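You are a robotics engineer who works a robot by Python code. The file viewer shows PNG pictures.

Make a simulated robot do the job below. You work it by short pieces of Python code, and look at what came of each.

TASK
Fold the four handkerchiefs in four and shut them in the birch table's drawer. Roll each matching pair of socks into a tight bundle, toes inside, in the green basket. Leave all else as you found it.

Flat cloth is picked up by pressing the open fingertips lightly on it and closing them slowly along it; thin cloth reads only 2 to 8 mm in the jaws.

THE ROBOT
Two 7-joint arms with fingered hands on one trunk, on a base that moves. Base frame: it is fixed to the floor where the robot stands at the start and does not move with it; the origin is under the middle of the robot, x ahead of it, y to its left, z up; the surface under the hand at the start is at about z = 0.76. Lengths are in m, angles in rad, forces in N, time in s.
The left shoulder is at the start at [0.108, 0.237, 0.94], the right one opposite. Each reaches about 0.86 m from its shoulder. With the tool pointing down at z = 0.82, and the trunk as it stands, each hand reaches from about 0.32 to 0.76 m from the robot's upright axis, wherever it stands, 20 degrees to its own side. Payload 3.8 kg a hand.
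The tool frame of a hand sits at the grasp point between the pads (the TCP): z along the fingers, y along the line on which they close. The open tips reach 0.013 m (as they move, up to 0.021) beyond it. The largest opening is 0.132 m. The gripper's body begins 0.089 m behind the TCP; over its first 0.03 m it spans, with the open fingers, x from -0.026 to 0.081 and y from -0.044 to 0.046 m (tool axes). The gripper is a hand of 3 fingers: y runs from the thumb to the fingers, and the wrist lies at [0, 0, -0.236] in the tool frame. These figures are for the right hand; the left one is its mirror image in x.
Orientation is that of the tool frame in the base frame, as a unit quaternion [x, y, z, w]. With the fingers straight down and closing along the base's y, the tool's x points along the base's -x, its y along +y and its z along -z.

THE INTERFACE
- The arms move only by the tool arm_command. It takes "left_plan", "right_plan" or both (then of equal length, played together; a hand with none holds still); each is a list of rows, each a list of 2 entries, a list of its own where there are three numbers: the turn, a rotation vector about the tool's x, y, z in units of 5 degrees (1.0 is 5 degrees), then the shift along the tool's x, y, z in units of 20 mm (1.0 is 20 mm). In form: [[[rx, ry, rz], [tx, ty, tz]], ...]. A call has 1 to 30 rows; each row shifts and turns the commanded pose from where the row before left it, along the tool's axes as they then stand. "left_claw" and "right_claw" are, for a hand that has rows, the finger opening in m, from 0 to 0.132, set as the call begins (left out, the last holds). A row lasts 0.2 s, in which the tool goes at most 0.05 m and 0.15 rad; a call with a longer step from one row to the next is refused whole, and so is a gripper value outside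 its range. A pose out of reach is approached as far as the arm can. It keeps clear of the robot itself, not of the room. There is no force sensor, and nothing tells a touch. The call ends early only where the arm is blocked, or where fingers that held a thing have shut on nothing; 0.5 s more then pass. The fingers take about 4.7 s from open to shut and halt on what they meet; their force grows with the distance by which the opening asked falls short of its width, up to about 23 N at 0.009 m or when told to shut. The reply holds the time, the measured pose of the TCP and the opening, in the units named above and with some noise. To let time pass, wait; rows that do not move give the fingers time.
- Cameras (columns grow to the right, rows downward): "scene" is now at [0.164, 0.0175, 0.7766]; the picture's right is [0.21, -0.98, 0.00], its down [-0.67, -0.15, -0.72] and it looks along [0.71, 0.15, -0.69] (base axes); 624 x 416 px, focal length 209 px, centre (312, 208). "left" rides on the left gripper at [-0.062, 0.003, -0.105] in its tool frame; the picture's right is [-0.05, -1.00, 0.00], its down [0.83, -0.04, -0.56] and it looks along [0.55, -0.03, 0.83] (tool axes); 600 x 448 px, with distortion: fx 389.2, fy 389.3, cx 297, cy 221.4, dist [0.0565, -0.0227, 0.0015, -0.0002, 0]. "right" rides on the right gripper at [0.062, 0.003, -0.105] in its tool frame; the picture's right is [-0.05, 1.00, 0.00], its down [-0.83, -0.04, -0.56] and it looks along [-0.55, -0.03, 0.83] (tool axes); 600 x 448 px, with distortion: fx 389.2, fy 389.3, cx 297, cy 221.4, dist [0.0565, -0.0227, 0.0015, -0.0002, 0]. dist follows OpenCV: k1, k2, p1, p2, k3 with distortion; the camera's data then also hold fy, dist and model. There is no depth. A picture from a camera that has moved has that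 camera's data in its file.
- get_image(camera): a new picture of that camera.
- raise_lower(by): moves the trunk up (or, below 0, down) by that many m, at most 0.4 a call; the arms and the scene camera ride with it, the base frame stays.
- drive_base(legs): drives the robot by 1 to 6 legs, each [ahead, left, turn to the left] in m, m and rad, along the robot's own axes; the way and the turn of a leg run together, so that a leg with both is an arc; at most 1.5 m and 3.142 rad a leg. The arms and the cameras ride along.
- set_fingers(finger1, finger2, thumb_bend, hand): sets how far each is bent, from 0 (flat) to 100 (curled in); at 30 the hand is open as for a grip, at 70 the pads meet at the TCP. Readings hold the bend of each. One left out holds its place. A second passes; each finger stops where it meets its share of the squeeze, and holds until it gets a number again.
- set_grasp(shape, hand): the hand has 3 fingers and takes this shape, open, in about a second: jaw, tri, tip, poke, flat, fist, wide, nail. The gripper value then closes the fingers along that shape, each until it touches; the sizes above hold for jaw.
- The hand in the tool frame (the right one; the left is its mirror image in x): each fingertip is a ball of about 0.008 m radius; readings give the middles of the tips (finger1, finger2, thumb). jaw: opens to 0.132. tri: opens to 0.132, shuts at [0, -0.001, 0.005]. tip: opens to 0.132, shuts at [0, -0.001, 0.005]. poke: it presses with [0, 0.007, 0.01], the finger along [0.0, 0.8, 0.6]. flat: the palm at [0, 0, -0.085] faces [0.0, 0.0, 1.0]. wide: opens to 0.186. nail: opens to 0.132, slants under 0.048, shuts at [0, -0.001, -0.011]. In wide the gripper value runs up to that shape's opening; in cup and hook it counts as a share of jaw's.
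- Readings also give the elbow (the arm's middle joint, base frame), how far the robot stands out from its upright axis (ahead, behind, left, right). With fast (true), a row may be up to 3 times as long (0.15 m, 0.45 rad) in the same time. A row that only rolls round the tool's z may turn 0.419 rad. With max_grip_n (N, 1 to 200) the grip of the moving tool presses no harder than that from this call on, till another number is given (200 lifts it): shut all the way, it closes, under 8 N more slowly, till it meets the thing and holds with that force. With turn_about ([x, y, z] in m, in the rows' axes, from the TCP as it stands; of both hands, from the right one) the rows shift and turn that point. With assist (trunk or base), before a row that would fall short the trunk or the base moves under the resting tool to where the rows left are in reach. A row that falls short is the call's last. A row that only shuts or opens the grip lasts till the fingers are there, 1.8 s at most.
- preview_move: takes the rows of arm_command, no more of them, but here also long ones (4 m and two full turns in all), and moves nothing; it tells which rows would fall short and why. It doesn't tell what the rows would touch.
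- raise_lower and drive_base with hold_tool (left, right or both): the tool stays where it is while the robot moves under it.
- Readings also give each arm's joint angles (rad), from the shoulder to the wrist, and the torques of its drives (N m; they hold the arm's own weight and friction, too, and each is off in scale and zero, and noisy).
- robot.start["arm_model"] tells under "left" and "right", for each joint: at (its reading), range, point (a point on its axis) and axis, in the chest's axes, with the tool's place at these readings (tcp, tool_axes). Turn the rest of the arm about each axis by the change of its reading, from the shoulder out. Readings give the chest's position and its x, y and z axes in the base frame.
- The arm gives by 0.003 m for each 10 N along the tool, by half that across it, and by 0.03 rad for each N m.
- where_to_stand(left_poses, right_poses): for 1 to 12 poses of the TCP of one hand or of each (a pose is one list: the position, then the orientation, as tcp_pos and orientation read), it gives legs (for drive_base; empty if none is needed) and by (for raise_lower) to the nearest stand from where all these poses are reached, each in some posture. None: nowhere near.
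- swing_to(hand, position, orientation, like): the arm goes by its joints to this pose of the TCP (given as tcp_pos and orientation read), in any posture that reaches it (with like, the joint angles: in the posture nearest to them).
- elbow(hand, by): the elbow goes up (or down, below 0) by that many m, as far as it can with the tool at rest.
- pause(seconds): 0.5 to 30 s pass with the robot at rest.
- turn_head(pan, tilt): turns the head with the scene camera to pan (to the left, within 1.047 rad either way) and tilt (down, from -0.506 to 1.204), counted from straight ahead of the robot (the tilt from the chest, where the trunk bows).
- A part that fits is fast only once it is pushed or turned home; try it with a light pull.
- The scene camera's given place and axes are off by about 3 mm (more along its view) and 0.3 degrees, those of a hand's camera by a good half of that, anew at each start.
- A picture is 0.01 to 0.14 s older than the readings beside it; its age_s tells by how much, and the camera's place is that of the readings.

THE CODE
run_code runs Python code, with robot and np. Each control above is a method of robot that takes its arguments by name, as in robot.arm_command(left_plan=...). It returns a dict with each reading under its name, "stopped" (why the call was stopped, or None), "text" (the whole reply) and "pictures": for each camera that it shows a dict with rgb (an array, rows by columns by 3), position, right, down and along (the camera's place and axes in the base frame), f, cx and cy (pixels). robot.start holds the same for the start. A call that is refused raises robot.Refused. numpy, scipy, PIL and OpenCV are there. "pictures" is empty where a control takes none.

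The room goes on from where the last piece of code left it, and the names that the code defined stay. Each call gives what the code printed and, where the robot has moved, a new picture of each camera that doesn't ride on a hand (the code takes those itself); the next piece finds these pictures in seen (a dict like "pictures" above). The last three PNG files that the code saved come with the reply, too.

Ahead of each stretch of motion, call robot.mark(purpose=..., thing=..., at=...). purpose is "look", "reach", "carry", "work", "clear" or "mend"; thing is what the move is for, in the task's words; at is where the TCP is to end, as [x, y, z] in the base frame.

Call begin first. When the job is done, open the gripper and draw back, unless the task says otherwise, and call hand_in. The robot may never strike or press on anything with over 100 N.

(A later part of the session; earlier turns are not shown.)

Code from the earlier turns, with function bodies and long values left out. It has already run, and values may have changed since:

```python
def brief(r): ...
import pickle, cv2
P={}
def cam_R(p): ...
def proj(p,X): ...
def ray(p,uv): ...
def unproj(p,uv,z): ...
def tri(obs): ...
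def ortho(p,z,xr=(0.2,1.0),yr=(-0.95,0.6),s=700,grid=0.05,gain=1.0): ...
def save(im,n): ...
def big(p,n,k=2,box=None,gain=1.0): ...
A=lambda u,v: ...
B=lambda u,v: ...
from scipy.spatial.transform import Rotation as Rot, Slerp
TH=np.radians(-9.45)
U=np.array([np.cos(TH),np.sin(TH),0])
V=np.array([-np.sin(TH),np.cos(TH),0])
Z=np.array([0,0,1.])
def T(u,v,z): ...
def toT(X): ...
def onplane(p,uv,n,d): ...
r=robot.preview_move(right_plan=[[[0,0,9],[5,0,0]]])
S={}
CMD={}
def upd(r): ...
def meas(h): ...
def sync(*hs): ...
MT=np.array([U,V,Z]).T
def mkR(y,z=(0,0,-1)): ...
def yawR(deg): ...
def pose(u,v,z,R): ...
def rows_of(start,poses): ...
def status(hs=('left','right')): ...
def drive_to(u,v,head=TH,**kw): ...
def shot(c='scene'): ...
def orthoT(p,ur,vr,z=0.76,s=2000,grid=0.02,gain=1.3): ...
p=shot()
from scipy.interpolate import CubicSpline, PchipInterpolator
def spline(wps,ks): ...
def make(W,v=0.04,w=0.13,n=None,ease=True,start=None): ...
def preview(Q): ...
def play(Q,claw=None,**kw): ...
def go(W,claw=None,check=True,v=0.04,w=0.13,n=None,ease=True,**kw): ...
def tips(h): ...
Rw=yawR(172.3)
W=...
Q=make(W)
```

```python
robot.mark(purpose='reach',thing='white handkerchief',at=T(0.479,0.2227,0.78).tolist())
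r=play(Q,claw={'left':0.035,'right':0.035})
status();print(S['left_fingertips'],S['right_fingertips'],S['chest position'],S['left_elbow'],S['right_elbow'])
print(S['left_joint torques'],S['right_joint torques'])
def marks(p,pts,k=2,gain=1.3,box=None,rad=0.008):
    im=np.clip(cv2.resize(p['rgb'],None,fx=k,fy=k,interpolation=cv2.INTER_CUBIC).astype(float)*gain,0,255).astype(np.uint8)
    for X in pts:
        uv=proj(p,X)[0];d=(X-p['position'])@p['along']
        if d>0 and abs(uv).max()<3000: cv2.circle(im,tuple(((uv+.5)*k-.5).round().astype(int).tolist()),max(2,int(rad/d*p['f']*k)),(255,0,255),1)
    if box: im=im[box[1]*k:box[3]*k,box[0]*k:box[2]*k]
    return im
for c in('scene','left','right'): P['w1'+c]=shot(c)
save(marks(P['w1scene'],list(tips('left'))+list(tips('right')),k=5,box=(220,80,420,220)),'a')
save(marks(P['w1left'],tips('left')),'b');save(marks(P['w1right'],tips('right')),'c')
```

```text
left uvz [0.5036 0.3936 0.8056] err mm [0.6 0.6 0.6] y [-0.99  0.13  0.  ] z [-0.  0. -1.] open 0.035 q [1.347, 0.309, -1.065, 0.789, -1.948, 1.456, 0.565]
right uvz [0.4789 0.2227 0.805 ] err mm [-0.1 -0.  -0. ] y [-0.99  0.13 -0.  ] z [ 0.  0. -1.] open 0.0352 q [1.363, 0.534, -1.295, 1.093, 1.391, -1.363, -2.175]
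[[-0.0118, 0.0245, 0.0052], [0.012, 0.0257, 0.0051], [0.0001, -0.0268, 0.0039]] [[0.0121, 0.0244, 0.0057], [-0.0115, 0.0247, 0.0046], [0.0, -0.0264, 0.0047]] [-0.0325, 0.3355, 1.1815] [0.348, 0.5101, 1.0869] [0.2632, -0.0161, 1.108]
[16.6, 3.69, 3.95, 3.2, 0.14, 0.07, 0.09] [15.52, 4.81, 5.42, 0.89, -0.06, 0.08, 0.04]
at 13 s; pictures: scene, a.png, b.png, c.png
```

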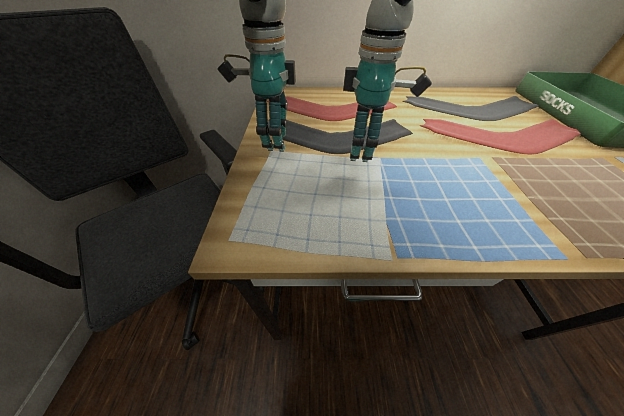

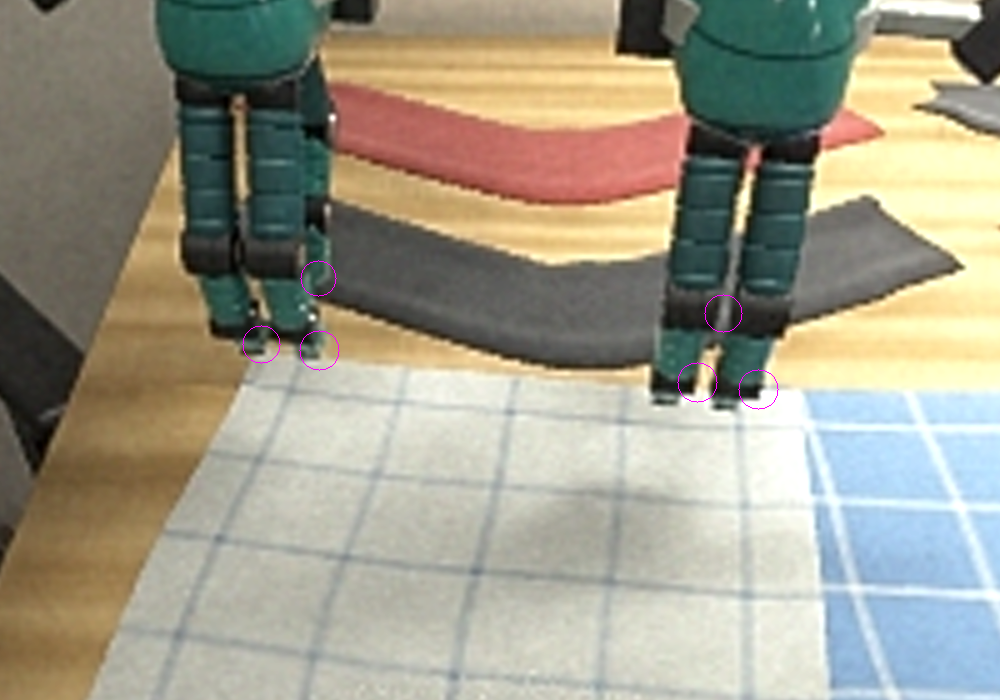

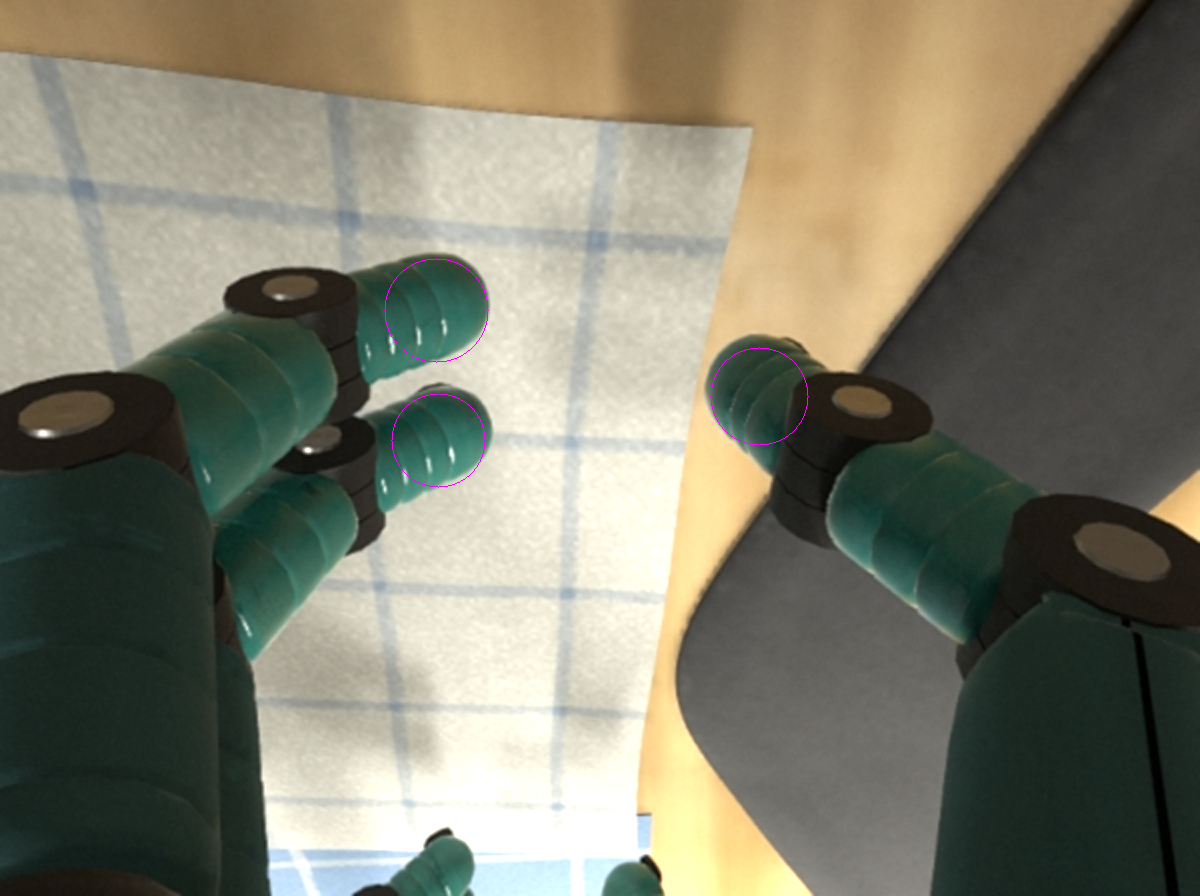

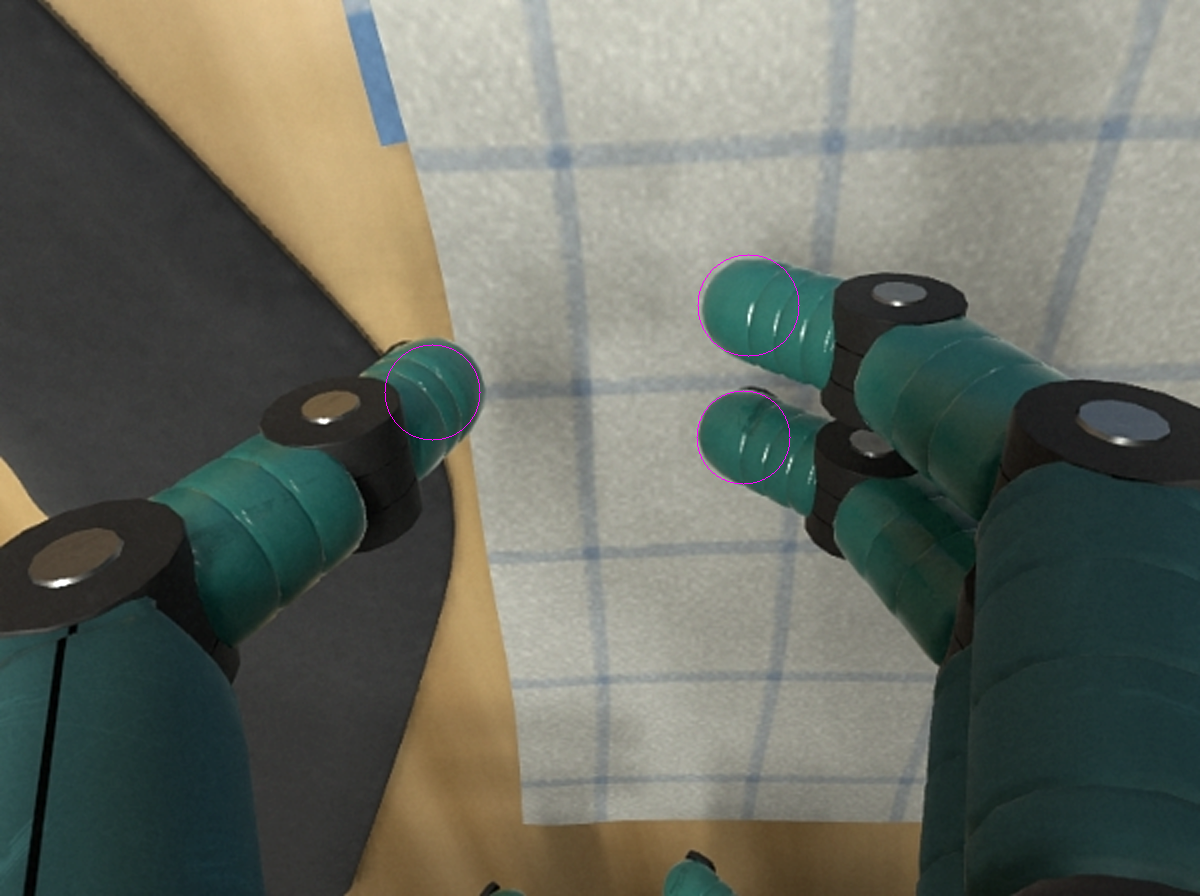

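```python
from scipy.optimize import least_squares
O=lambda c,r:T(0.6-r/2000,0.55-c/2000,0.76)
G={'FL':O(251,122),'FR':O(746,182),'B':O(694,176)}
for i,row in enumerate([[(292,186),(388,203),(486,217),(583,231),(686,237)],[(277,284),(376,300),(475,317),(573,329),(671,333)],[(256,379),(357,398),(456,413),(556,425),(657,437)]]):
    for j,x in enumerate(row): G[i,j]=O(*x)
obsL={'FL':(752,128),(0,0):(598,237),(0,1):(573,442),(0,2):(567,594),(0,3):(560,711),(0,4):(557,806),(1,0):(349,219),(1,2):(378,587),(1,3):(395,707),(1,4):(408,802),(2,0):(80,187),'FR':(637,848),'B':(651,815)}
obsR={'FL':(524,824),(0,4):(560,158),(0,3):(582,388),(0,2):(591,552),(0,1):(603,681),(0,0):(602,781),(1,4):(835,143),(1,2):(790,545),(1,1):(774,678),(1,0):(754,779),(2,4):(1113,127),'B':(381,146)}
def adj(p,x,piv):
    q=dict(p);R=Rot.from_rotvec(x[3:6]) if len(x)>3 else Rot.identity()
    q['position']=piv+R.apply(p['position']-piv)+T(*x[:3])
    for k in('right','down','along'): q[k]=R.apply(p[k])
    return q
for h,o in(('left',obsL),('right',obsR)):
    X=np.array([G[k] for k in o]);uv=np.array([A(*o[k]) for k in o]);p=P['w1'+h];piv=meas(h)[0]
    for n in(3,6):
        s=least_squares(lambda x:(unproj(adj(p,x,piv),uv,0.76)-X)[:,:2].ravel()*1000,np.zeros(n))
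        print(h,n,(s.x[:3]*1000).round(1),np.degrees(s.x[3:]).round(2),'rms',np.sqrt(np.mean(s.fun**2)).round(2))
```

```text
left 3 [3.6 2.4 4.6] [] rms 1.55
left 6 [1.7 2.7 3.3] [-0.46 -0.37  0.78] rms 1.3
right 3 [-0.3 11.9  1.5] [] rms 1.32
right 6 [-0.4 12.1 -0.5] [ 0.52 -0.6   0.38] rms 1.04
at 13 s; pictures: none, as the robot has not moved
```

```python
OFF={'left':np.array([0.002,0.0025,0.0035]),'right':np.array([0.0,0.012,0.0])}
def hp(h,u,v,z,R): return (T(*(np.array([u,v,z])-OFF[h])),R)
def tstat(hs=('left','right')):
    for h in hs:
        p,R=meas(h)
        print(h,'true uvz',(toT(p)+OFF[h]).round(4),'err',(toT(p-CMD[h][0])*1000).round(1),'rot err',np.degrees((CMD[h][1].inv()*R).as_rotvec()).round(1),'open',S[h+'_opening'],'tips',(np.array(S[h+'_fingertips'])*1000).round(1).tolist(),'tq',S[h+'_joint torques'])
tstat()
go({'left':[hp('left',0.503,0.393,0.7715,Rw)],'right':[hp('right',0.480,0.226,0.7715,Rw)]},v=0.012)
tstat()
```

```text
left true uvz [0.5056 0.3961 0.8091] err [0.6 0.6 0.6] rot err [-0.  -0.2 -0.3] open 0.035 tips [[-11.8, 24.5, 5.2], [12.0, 25.7, 5.1], [0.1, -26.8, 3.9]] tq [16.6, 3.69, 3.95, 3.2, 0.14, 0.07, 0.09]
right true uvz [0.4789 0.2347 0.805 ] err [-0.1 -0.  -0. ] rot err [ 0.2 -0.  -0.2] open 0.0352 tips [[12.1, 24.4, 5.7], [-11.5, 24.7, 4.6], [0.0, -26.4, 4.7]] tq [15.52, 4.81, 5.42, 0.89, -0.06, 0.08, 0.04]
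left true uvz [0.5027 0.3933 0.7733] err [-0.3  0.3  1.8] rot err [-0.  -0.2 -0.2] open 0.0352 tips [[-11.8, 24.5, 5.2], [12.0, 25.7, 5.1], [0.1, -26.8, 3.9]] tq [15.31, 2.37, 2.88, 1.97, 0.12, -0.06, -0.01]
right true uvz [0.4797 0.227  0.7734] err [-0.3  1.   1.9] rot err [ 0.2 -0.  -0.1] open 0.0354 tips [[12.1, 24.4, 5.7], [-11.5, 24.7, 4.6], [0.0, -26.4, 4.7]] tq [13.78, 3.94, 4.45, 0.65, -0.1, -0.07, -0.06]
at 15 s; pictures: scene
```

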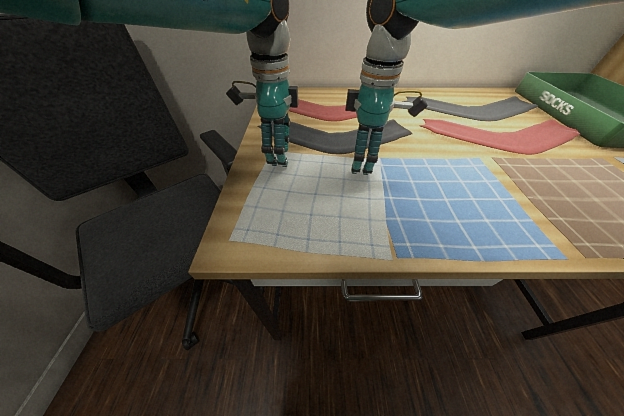

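```python
for c in('left','right'): P['w2'+c]=shot(c)
save(marks(P['w2left'],tips('left')),'b');save(marks(P['w2right'],tips('right')),'c')
```

```text
at 15 s; pictures: b.png, c.png
```

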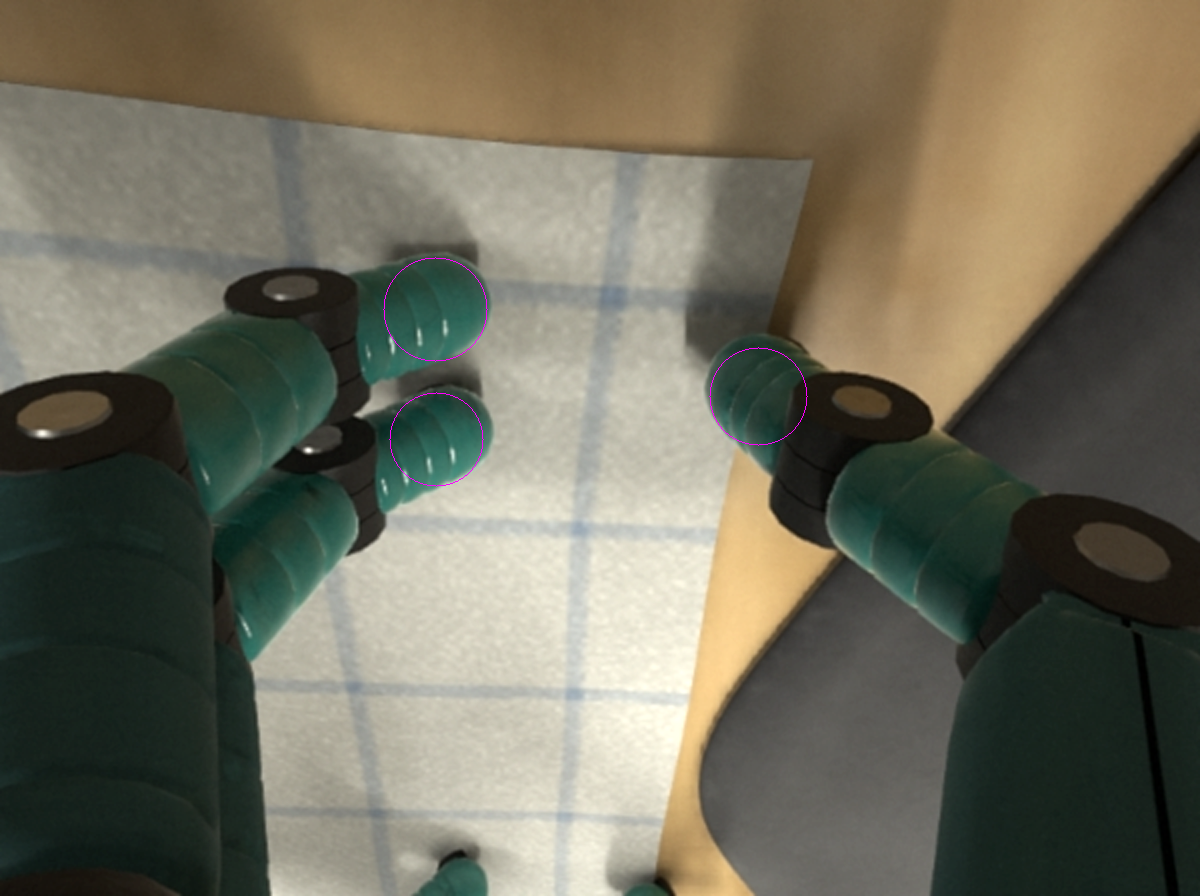

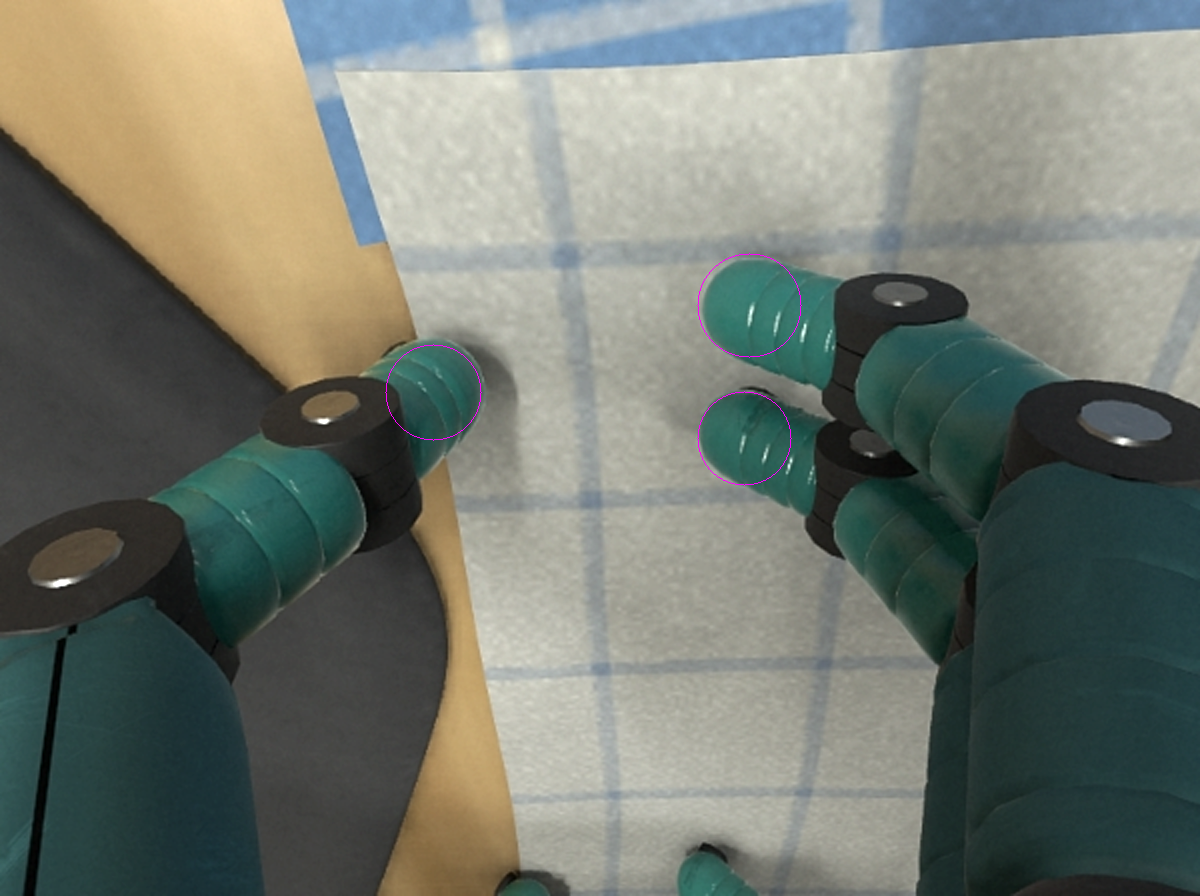

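```python
o2L={'FL':(812,159),(0,0):(613,296),(0,1):(580,528),(0,2):(573,694),(0,3):(566,818),(1,2):(354,688),(1,3):(377,814)}
o2R={'B':(359,246),(0,4):(567,256),(0,3):(591,499),(0,2):(604,670),(0,1):(613,796),(1,4):(891,238),(1,2):(824,664),(1,1):(802,794)}
for h,o,o2 in(('left',obsL,o2L),('right',obsR,o2R)):
    zs=[tri([(P['w1'+h],A(*o[k])),(P['w2'+h],A(*o2[k]))])[0][2] for k in o2]
    print(h,np.round(zs,4),'tips bottom',(tips(h)[:,2]-0.008).round(4))
    X=np.array([G[k] for k in o2]);uv=np.array([A(*o2[k]) for k in o2]);p=P['w2'+h];piv=meas(h)[0]
    for n in(3,6):
        s=least_squares(lambda x:(unproj(adj(p,x,piv),uv,0.76)-X)[:,:2].ravel()*1000,np.zeros(n))
        print(h,n,(s.x[:3]*1000).round(1),np.degrees(s.x[3:]).round(2),'rms',np.sqrt(np.mean(s.fun**2)).round(2))
```

```text
left [0.7571 0.7638 0.7549 0.7548 0.7561 0.755  0.7551] tips bottom [0.7566 0.7567 0.7579]
left 3 [2.5 3.  4.6] [] rms 0.62
left 6 [2.8 3.3 6. ] [ 1.01  0.74 -0.02] rms 0.43
right [0.7613 0.7584 0.7565 0.7601 0.7566 0.7557 0.7594 0.7564] tips bottom [0.7596 0.7607 0.7608]
right 3 [-0.2 12.5  0.8] [] rms 1.28
right 6 [ 0.3 13.5 -2.1] [ 1.1  -1.07  0.69] rms 0.92
at 15 s; pictures: none, as the robot has not moved
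```

```python
go({'left':[hp('left',0.500,0.393,0.7675,Rw)],'right':[hp('right',0.477,0.226,0.7665,Rw)]},v=0.003)
tstat()
```

```text
left true uvz [0.5    0.393  0.7725] err [ 0. -0.  5.] rot err [ 0.1 -0.1 -0.1] open 0.0356 tips [[-11.6, 22.8, 4.3], [12.1, 22.3, 3.4], [-0.3, -26.9, 4.5]] tq [9.57, 1.49, 1.43, 1.87, 0.41, 0.09, 0.09]
right true uvz [0.4774 0.2273 0.7729] err [0.4 1.3 6.4] rot err [ 0.2 -0.1 -0.1] open 0.0358 tips [[11.7, 24.1, 4.1], [-11.5, 24.7, 4.6], [0.2, -27.1, 4.3]] tq [8.93, 2.81, 0.76, 0.82, 0.25, -0.14, 0.0]
at 16 s; pictures: scene
```

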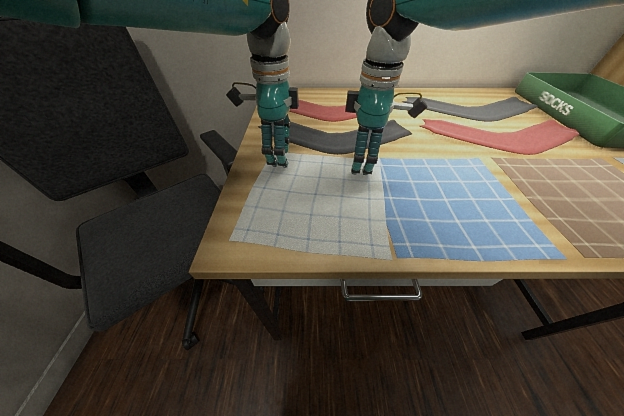

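```python
ZC=0.7733
def hold(hs,n): return {h:[CMD[h]]*n for h in hs}
Q=make({'left':[hp('left',0.500,0.393,0.770,Rw)],'right':[hp('right',0.477,0.226,0.770,Rw)]},n=9)
play(Q,claw={'left':0.0,'right':0.0})
tstat()
def handpics(tag,k=1.5):
    ims=[]
    for c in('left','right'):
        P[tag+c]=shot(c);ims.append(P[tag+c]['rgb'])
    save(np.clip(cv2.resize(np.hstack(ims),None,fx=k,fy=k,interpolation=cv2.INTER_CUBIC)*1.3,0,255).astype(np.uint8),'hands')
handpics('w3',1.3)
```

```text
left true uvz [0.5    0.3912 0.7721] err [ 0.  -1.8  2.1] rot err [ 0.2  0.1 -0.1] open 0.0 tips [[-11.9, -1.2, 2.4], [12.3, -1.8, 2.8], [0.5, 0.3, 0.1]] tq [15.08, 3.4, 2.81, 1.67, -0.23, 0.09, 0.07]
right true uvz [0.4774 0.2277 0.7734] err [0.4 1.7 3.4] rot err [ 0.5 -0.2 -0.2] open 0.0 tips [[12.2, 4.4, 4.6], [-12.0, 0.0, 5.8], [0.8, -6.4, 3.0]] tq [13.95, 4.51, 3.84, 0.68, -0.17, -0.44, 0.09]
at 20 s; pictures: scene, hands.png
```

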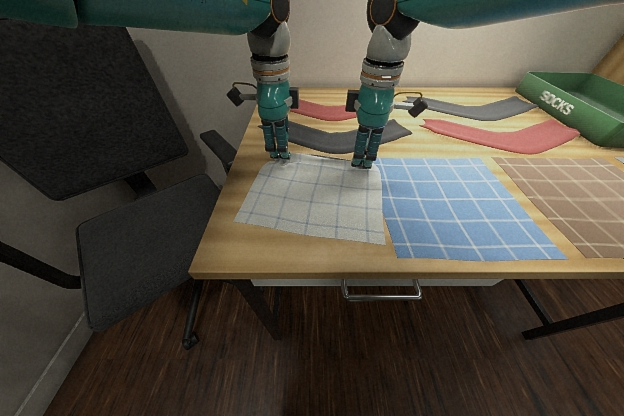

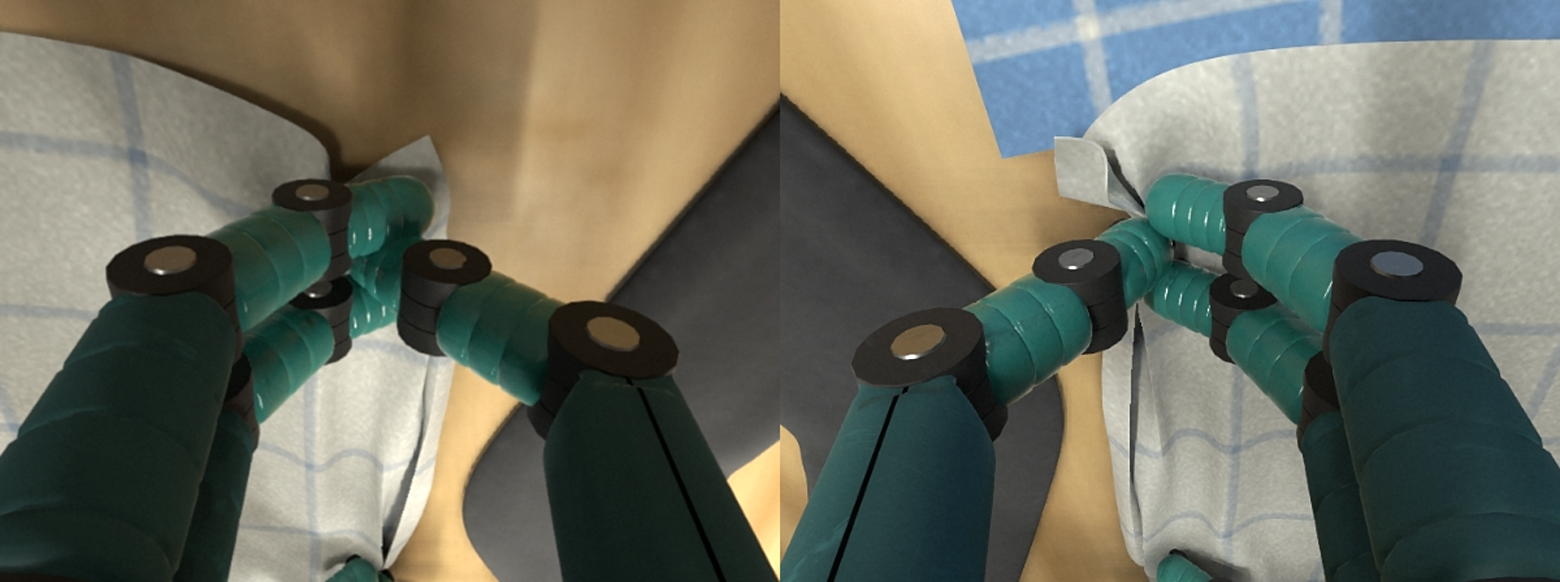

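```python
p=seen['scene'];P['w3']=p
save(orthoT(p,(0.2,0.6),(0.1,0.55)),'a')
robot.mark(purpose='work',thing='white handkerchief',at=T(0.30,0.25,0.785).tolist())
d=np.array([-0.991,0.133])
go({'left':[hp('left',0.500+d[0]*0.012,0.393+d[1]*0.012,0.815,Rw)],'right':[hp('right',0.477+d[0]*0.012,0.226+d[1]*0.012,0.815,Rw)]},v=0.012)
tstat();handpics('w4',1.3)
big(shot(),'b',5,box=(220,110,420,270),gain=1.3)
```

```text
left true uvz [0.4878 0.3941 0.8142] err [-0.3 -0.5 -0.8] rot err [ 0.1  0.1 -0.2] open 0.0 tips [[-11.9, -1.2, 2.4], [11.3, -4.9, 1.9], [-0.1, 1.3, -0.4]] tq [16.83, 3.91, 4.53, 2.81, 0.05, -0.03, 0.03]
right true uvz [0.4645 0.2284 0.8137] err [-0.6  0.8 -1.3] rot err [ 0.1  0.1 -0.1] open 0.0 tips [[12.3, -0.9, 3.4], [-12.2, -1.0, 2.2], [0.3, -2.1, -0.3]] tq [15.71, 4.82, 5.96, 0.64, 0.0, -0.02, 0.0]
at 22 s; pictures: scene, a.png, hands.png, b.png
```

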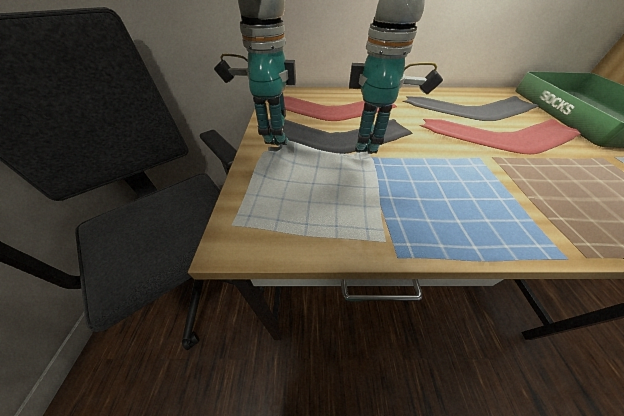

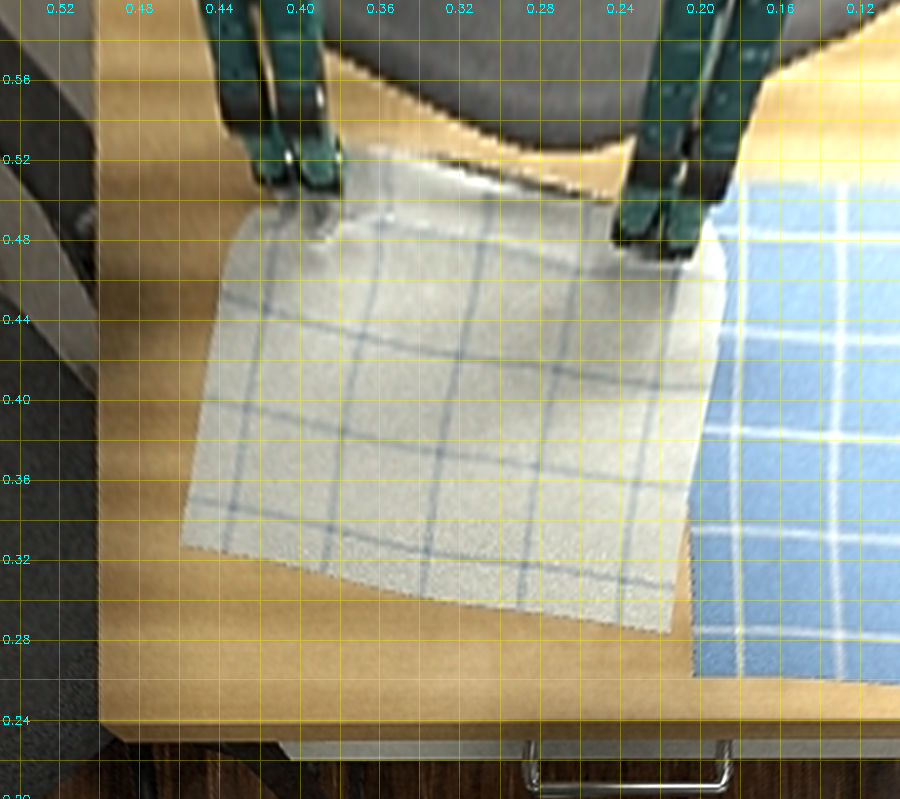

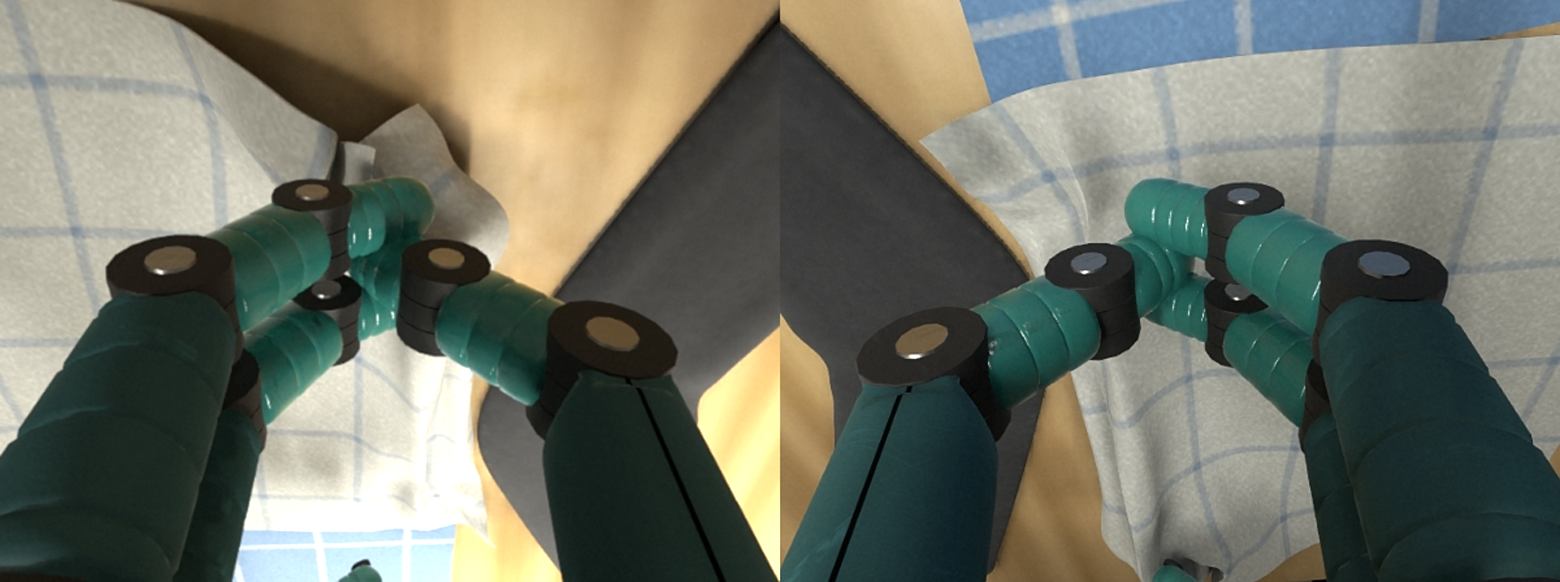

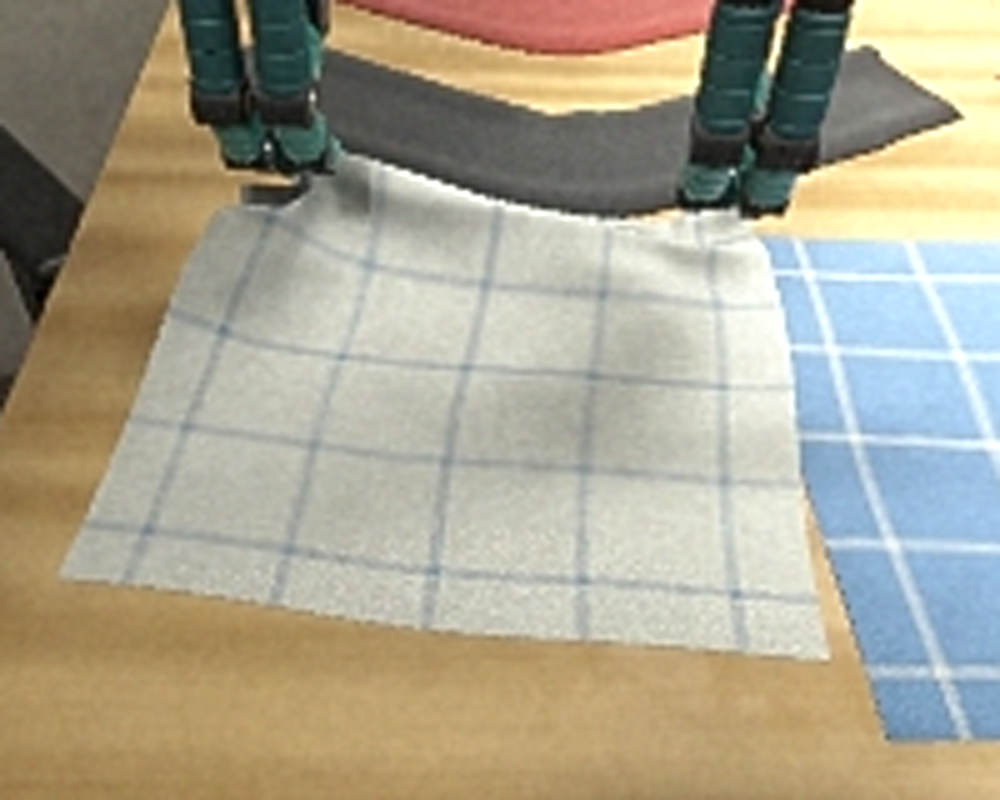

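```python
big(P['w4left'],'a',4,box=(150,40,450,330),gain=1.4)
big(P['w4right'],'b',4,box=(200,250,500,448),gain=1.4)
big(P['w3right'],'c',4,box=(150,60,450,330),gain=1.4)
```

```text
at 22 s; pictures: a.png, b.png, c.png
```

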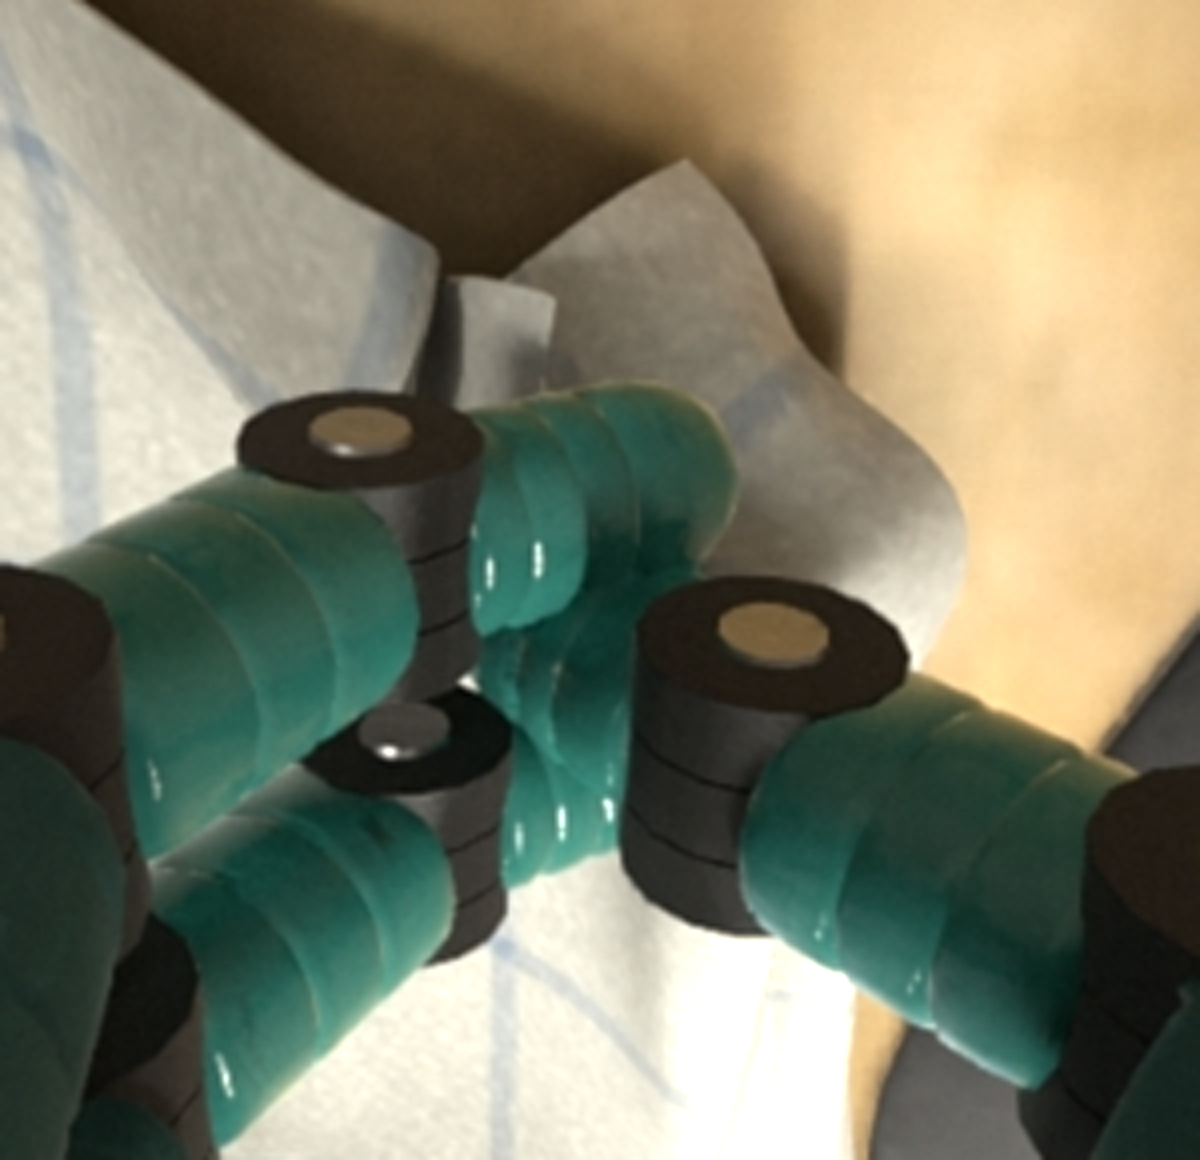

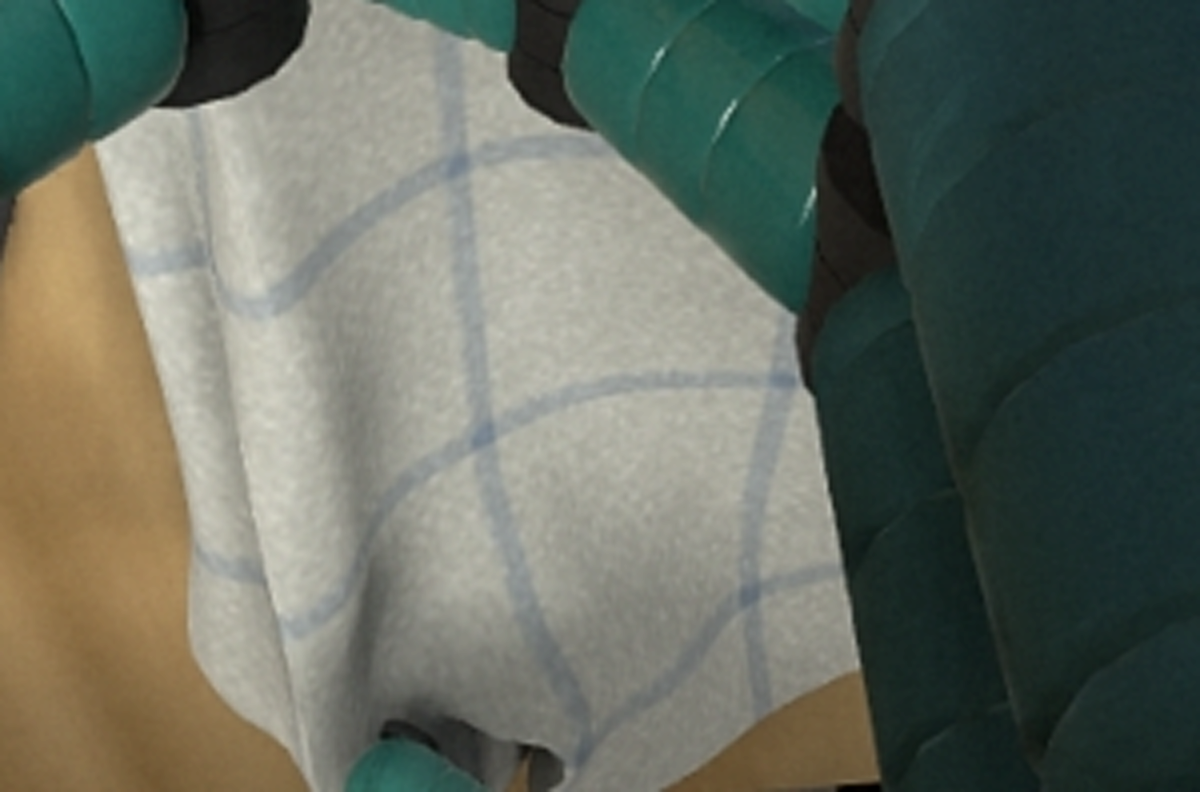

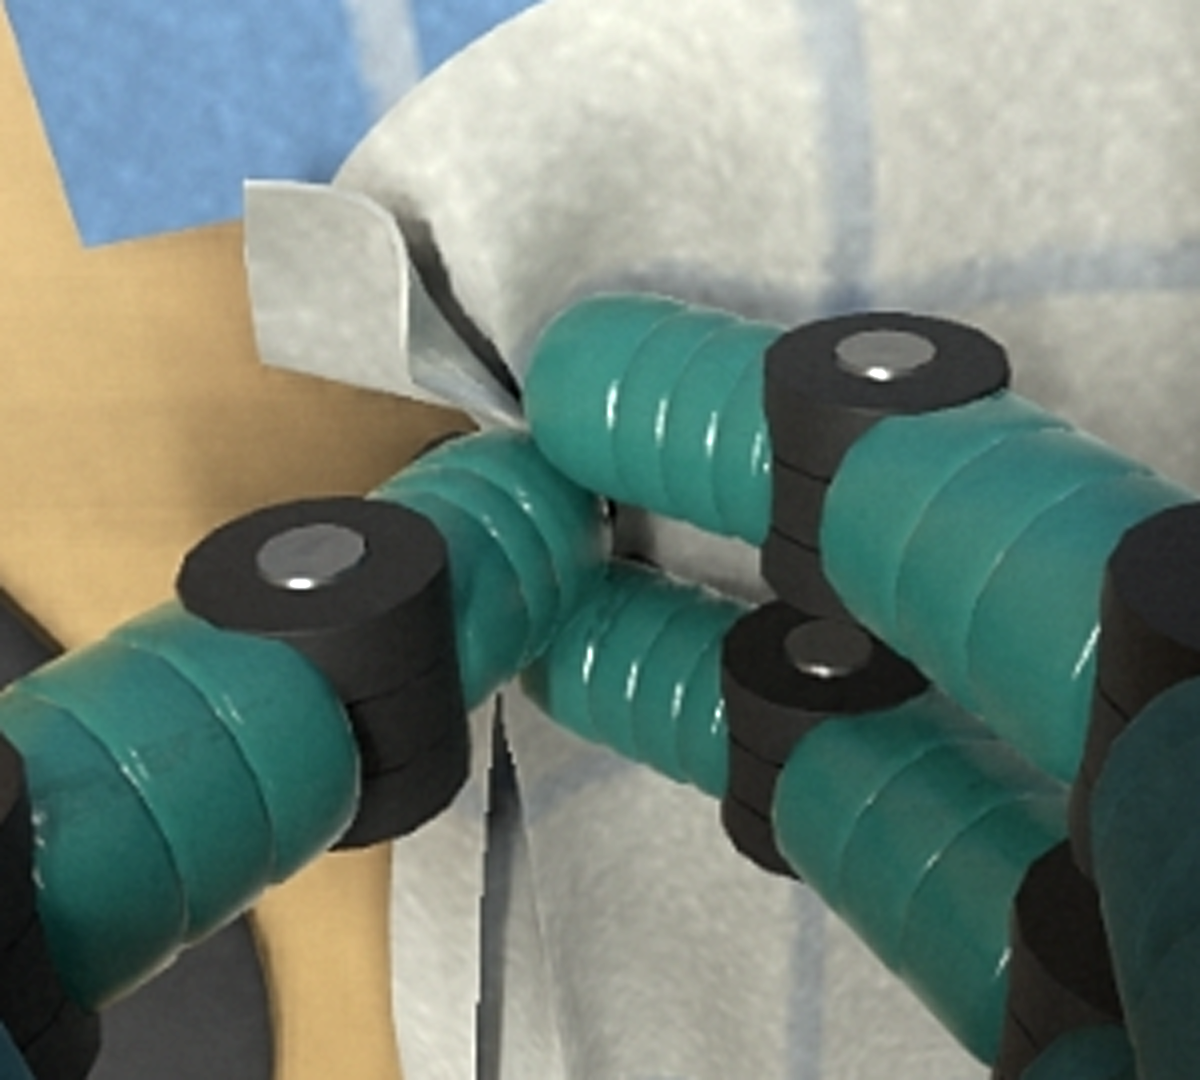

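```python
p=shot();P['w4']=p
C5=lambda u,v:np.array([220+(u+.5)/5-.5,110+(v+.5)/5-.5])
def camfix(h,p): return adj(p,OFF[h],meas(h)[0])
pl=camfix('left',P['w4left']);pr=camfix('right',P['w4right'])
L4=lambda u,v:np.array([150+u/4,40+v/4]);R4=lambda u,v:np.array([200+u/4,250+v/4])
for n,o in {'FL':[(pl,L4(686,158)),(p,C5(240,187))],'g(2,0)':[(pl,np.array([43/1.3,84/1.3])),(p,C5(222,329))],'g(1,0)':[(pl,np.array([205/1.3,97/1.3])),(p,C5(275,217))],'g(1,1)':[(pr,R4(750,595)),(p,C5(372,265))],'g(1,2)':[(pr,R4(483,435)),(p,C5(487,287))],'FR':[(pr,np.array([(920-780)/1.3,137/1.3])),(pl,np.array([493/1.3,546/1.3]))]}.items():
    X,e=tri(o);print(n,toT(X).round(4),e)
save(np.hstack([orthoT(p,(0.26,0.58),(0.14,0.5)),orthoT(pr,(0.26,0.58),(0.14,0.5))]),'a')
```

```text
FL [0.4992 0.4226 0.7913] [array([2.4, 5.3]), array([-0.8,  0.3])]
g(2,0) [0.4109 0.4252 0.7871] [array([21.5, 29.1]), array([-5.3,  0.8])]
g(1,0) [0.4553 0.4157 0.8023] [array([27.7, 54. ]), array([-8.5,  2.1])]
g(1,1) [0.4406 0.3626 0.798 ] [array([ 1.2, -3.9]), array([-0.5, -1. ])]
g(1,2) [0.4634 0.3245 0.7848] [array([ 12.9, -28. ]), array([-3.4, -6.7])]
FR [0.5281 0.1986 0.7753] [array([ 3.1, -0.5]), array([1.6, 0.8])]
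at 22 s; pictures: a.png
```

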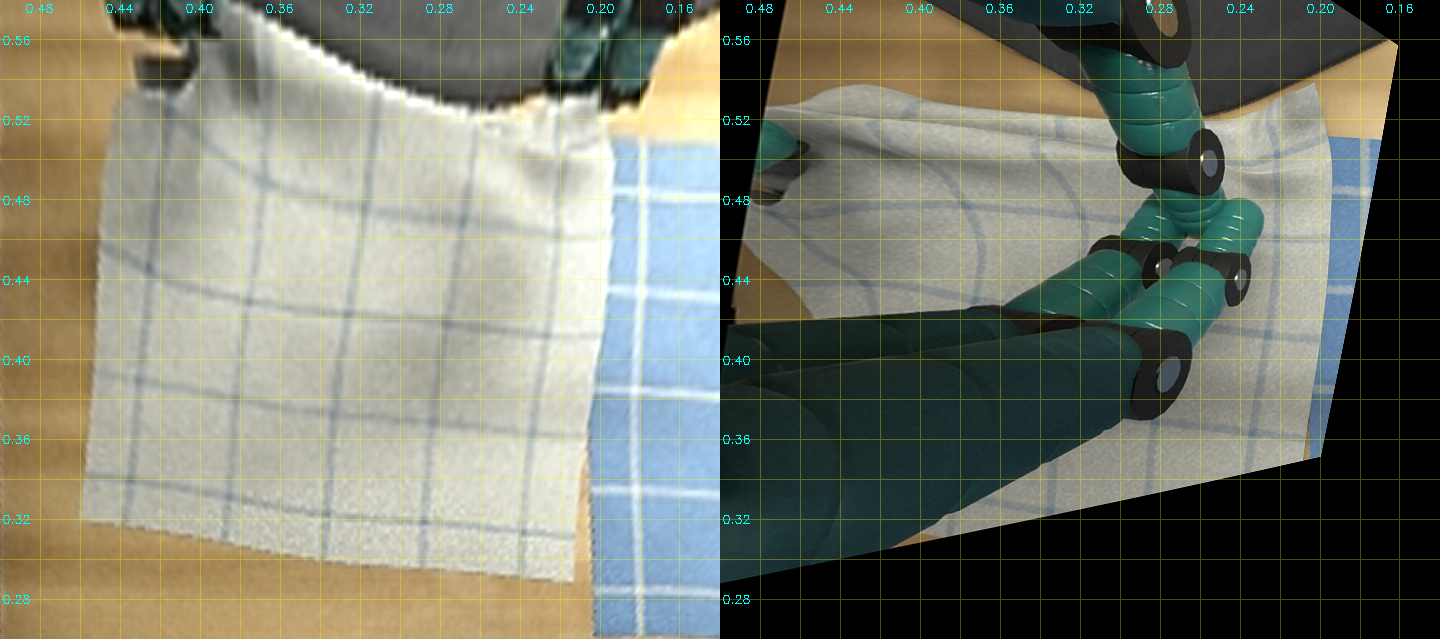

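```python
robot.mark(purpose='mend',thing='white handkerchief',at=T(0.479,0.216,0.771).tolist())
go({'right':[hp('right',0.479,0.228,0.80,Rw)]},claw={'right':0.04},n=7)
go({'right':[hp('right',0.479,0.228,0.7708,Rw)]},v=0.01)
tstat(['right']);print(S['right_bend'])
P['w5r']=shot('right')
big(P['w5r'],'a',2,gain=1.3)
```

```text
right true uvz [0.4786 0.2283 0.7739] err [-0.4  0.3  3.1] rot err [ 0.   0.  -0.2] open 0.0392 tips [[12.5, 27.4, 5.4], [-12.6, 27.9, 4.8], [-0.5, -29.1, 3.9]] tq [13.5, 3.11, 3.93, 1.05, -0.08, 0.23, 0.02]
[58.0, 58.0, 58.0]
at 26 s; pictures: scene, a.png
```

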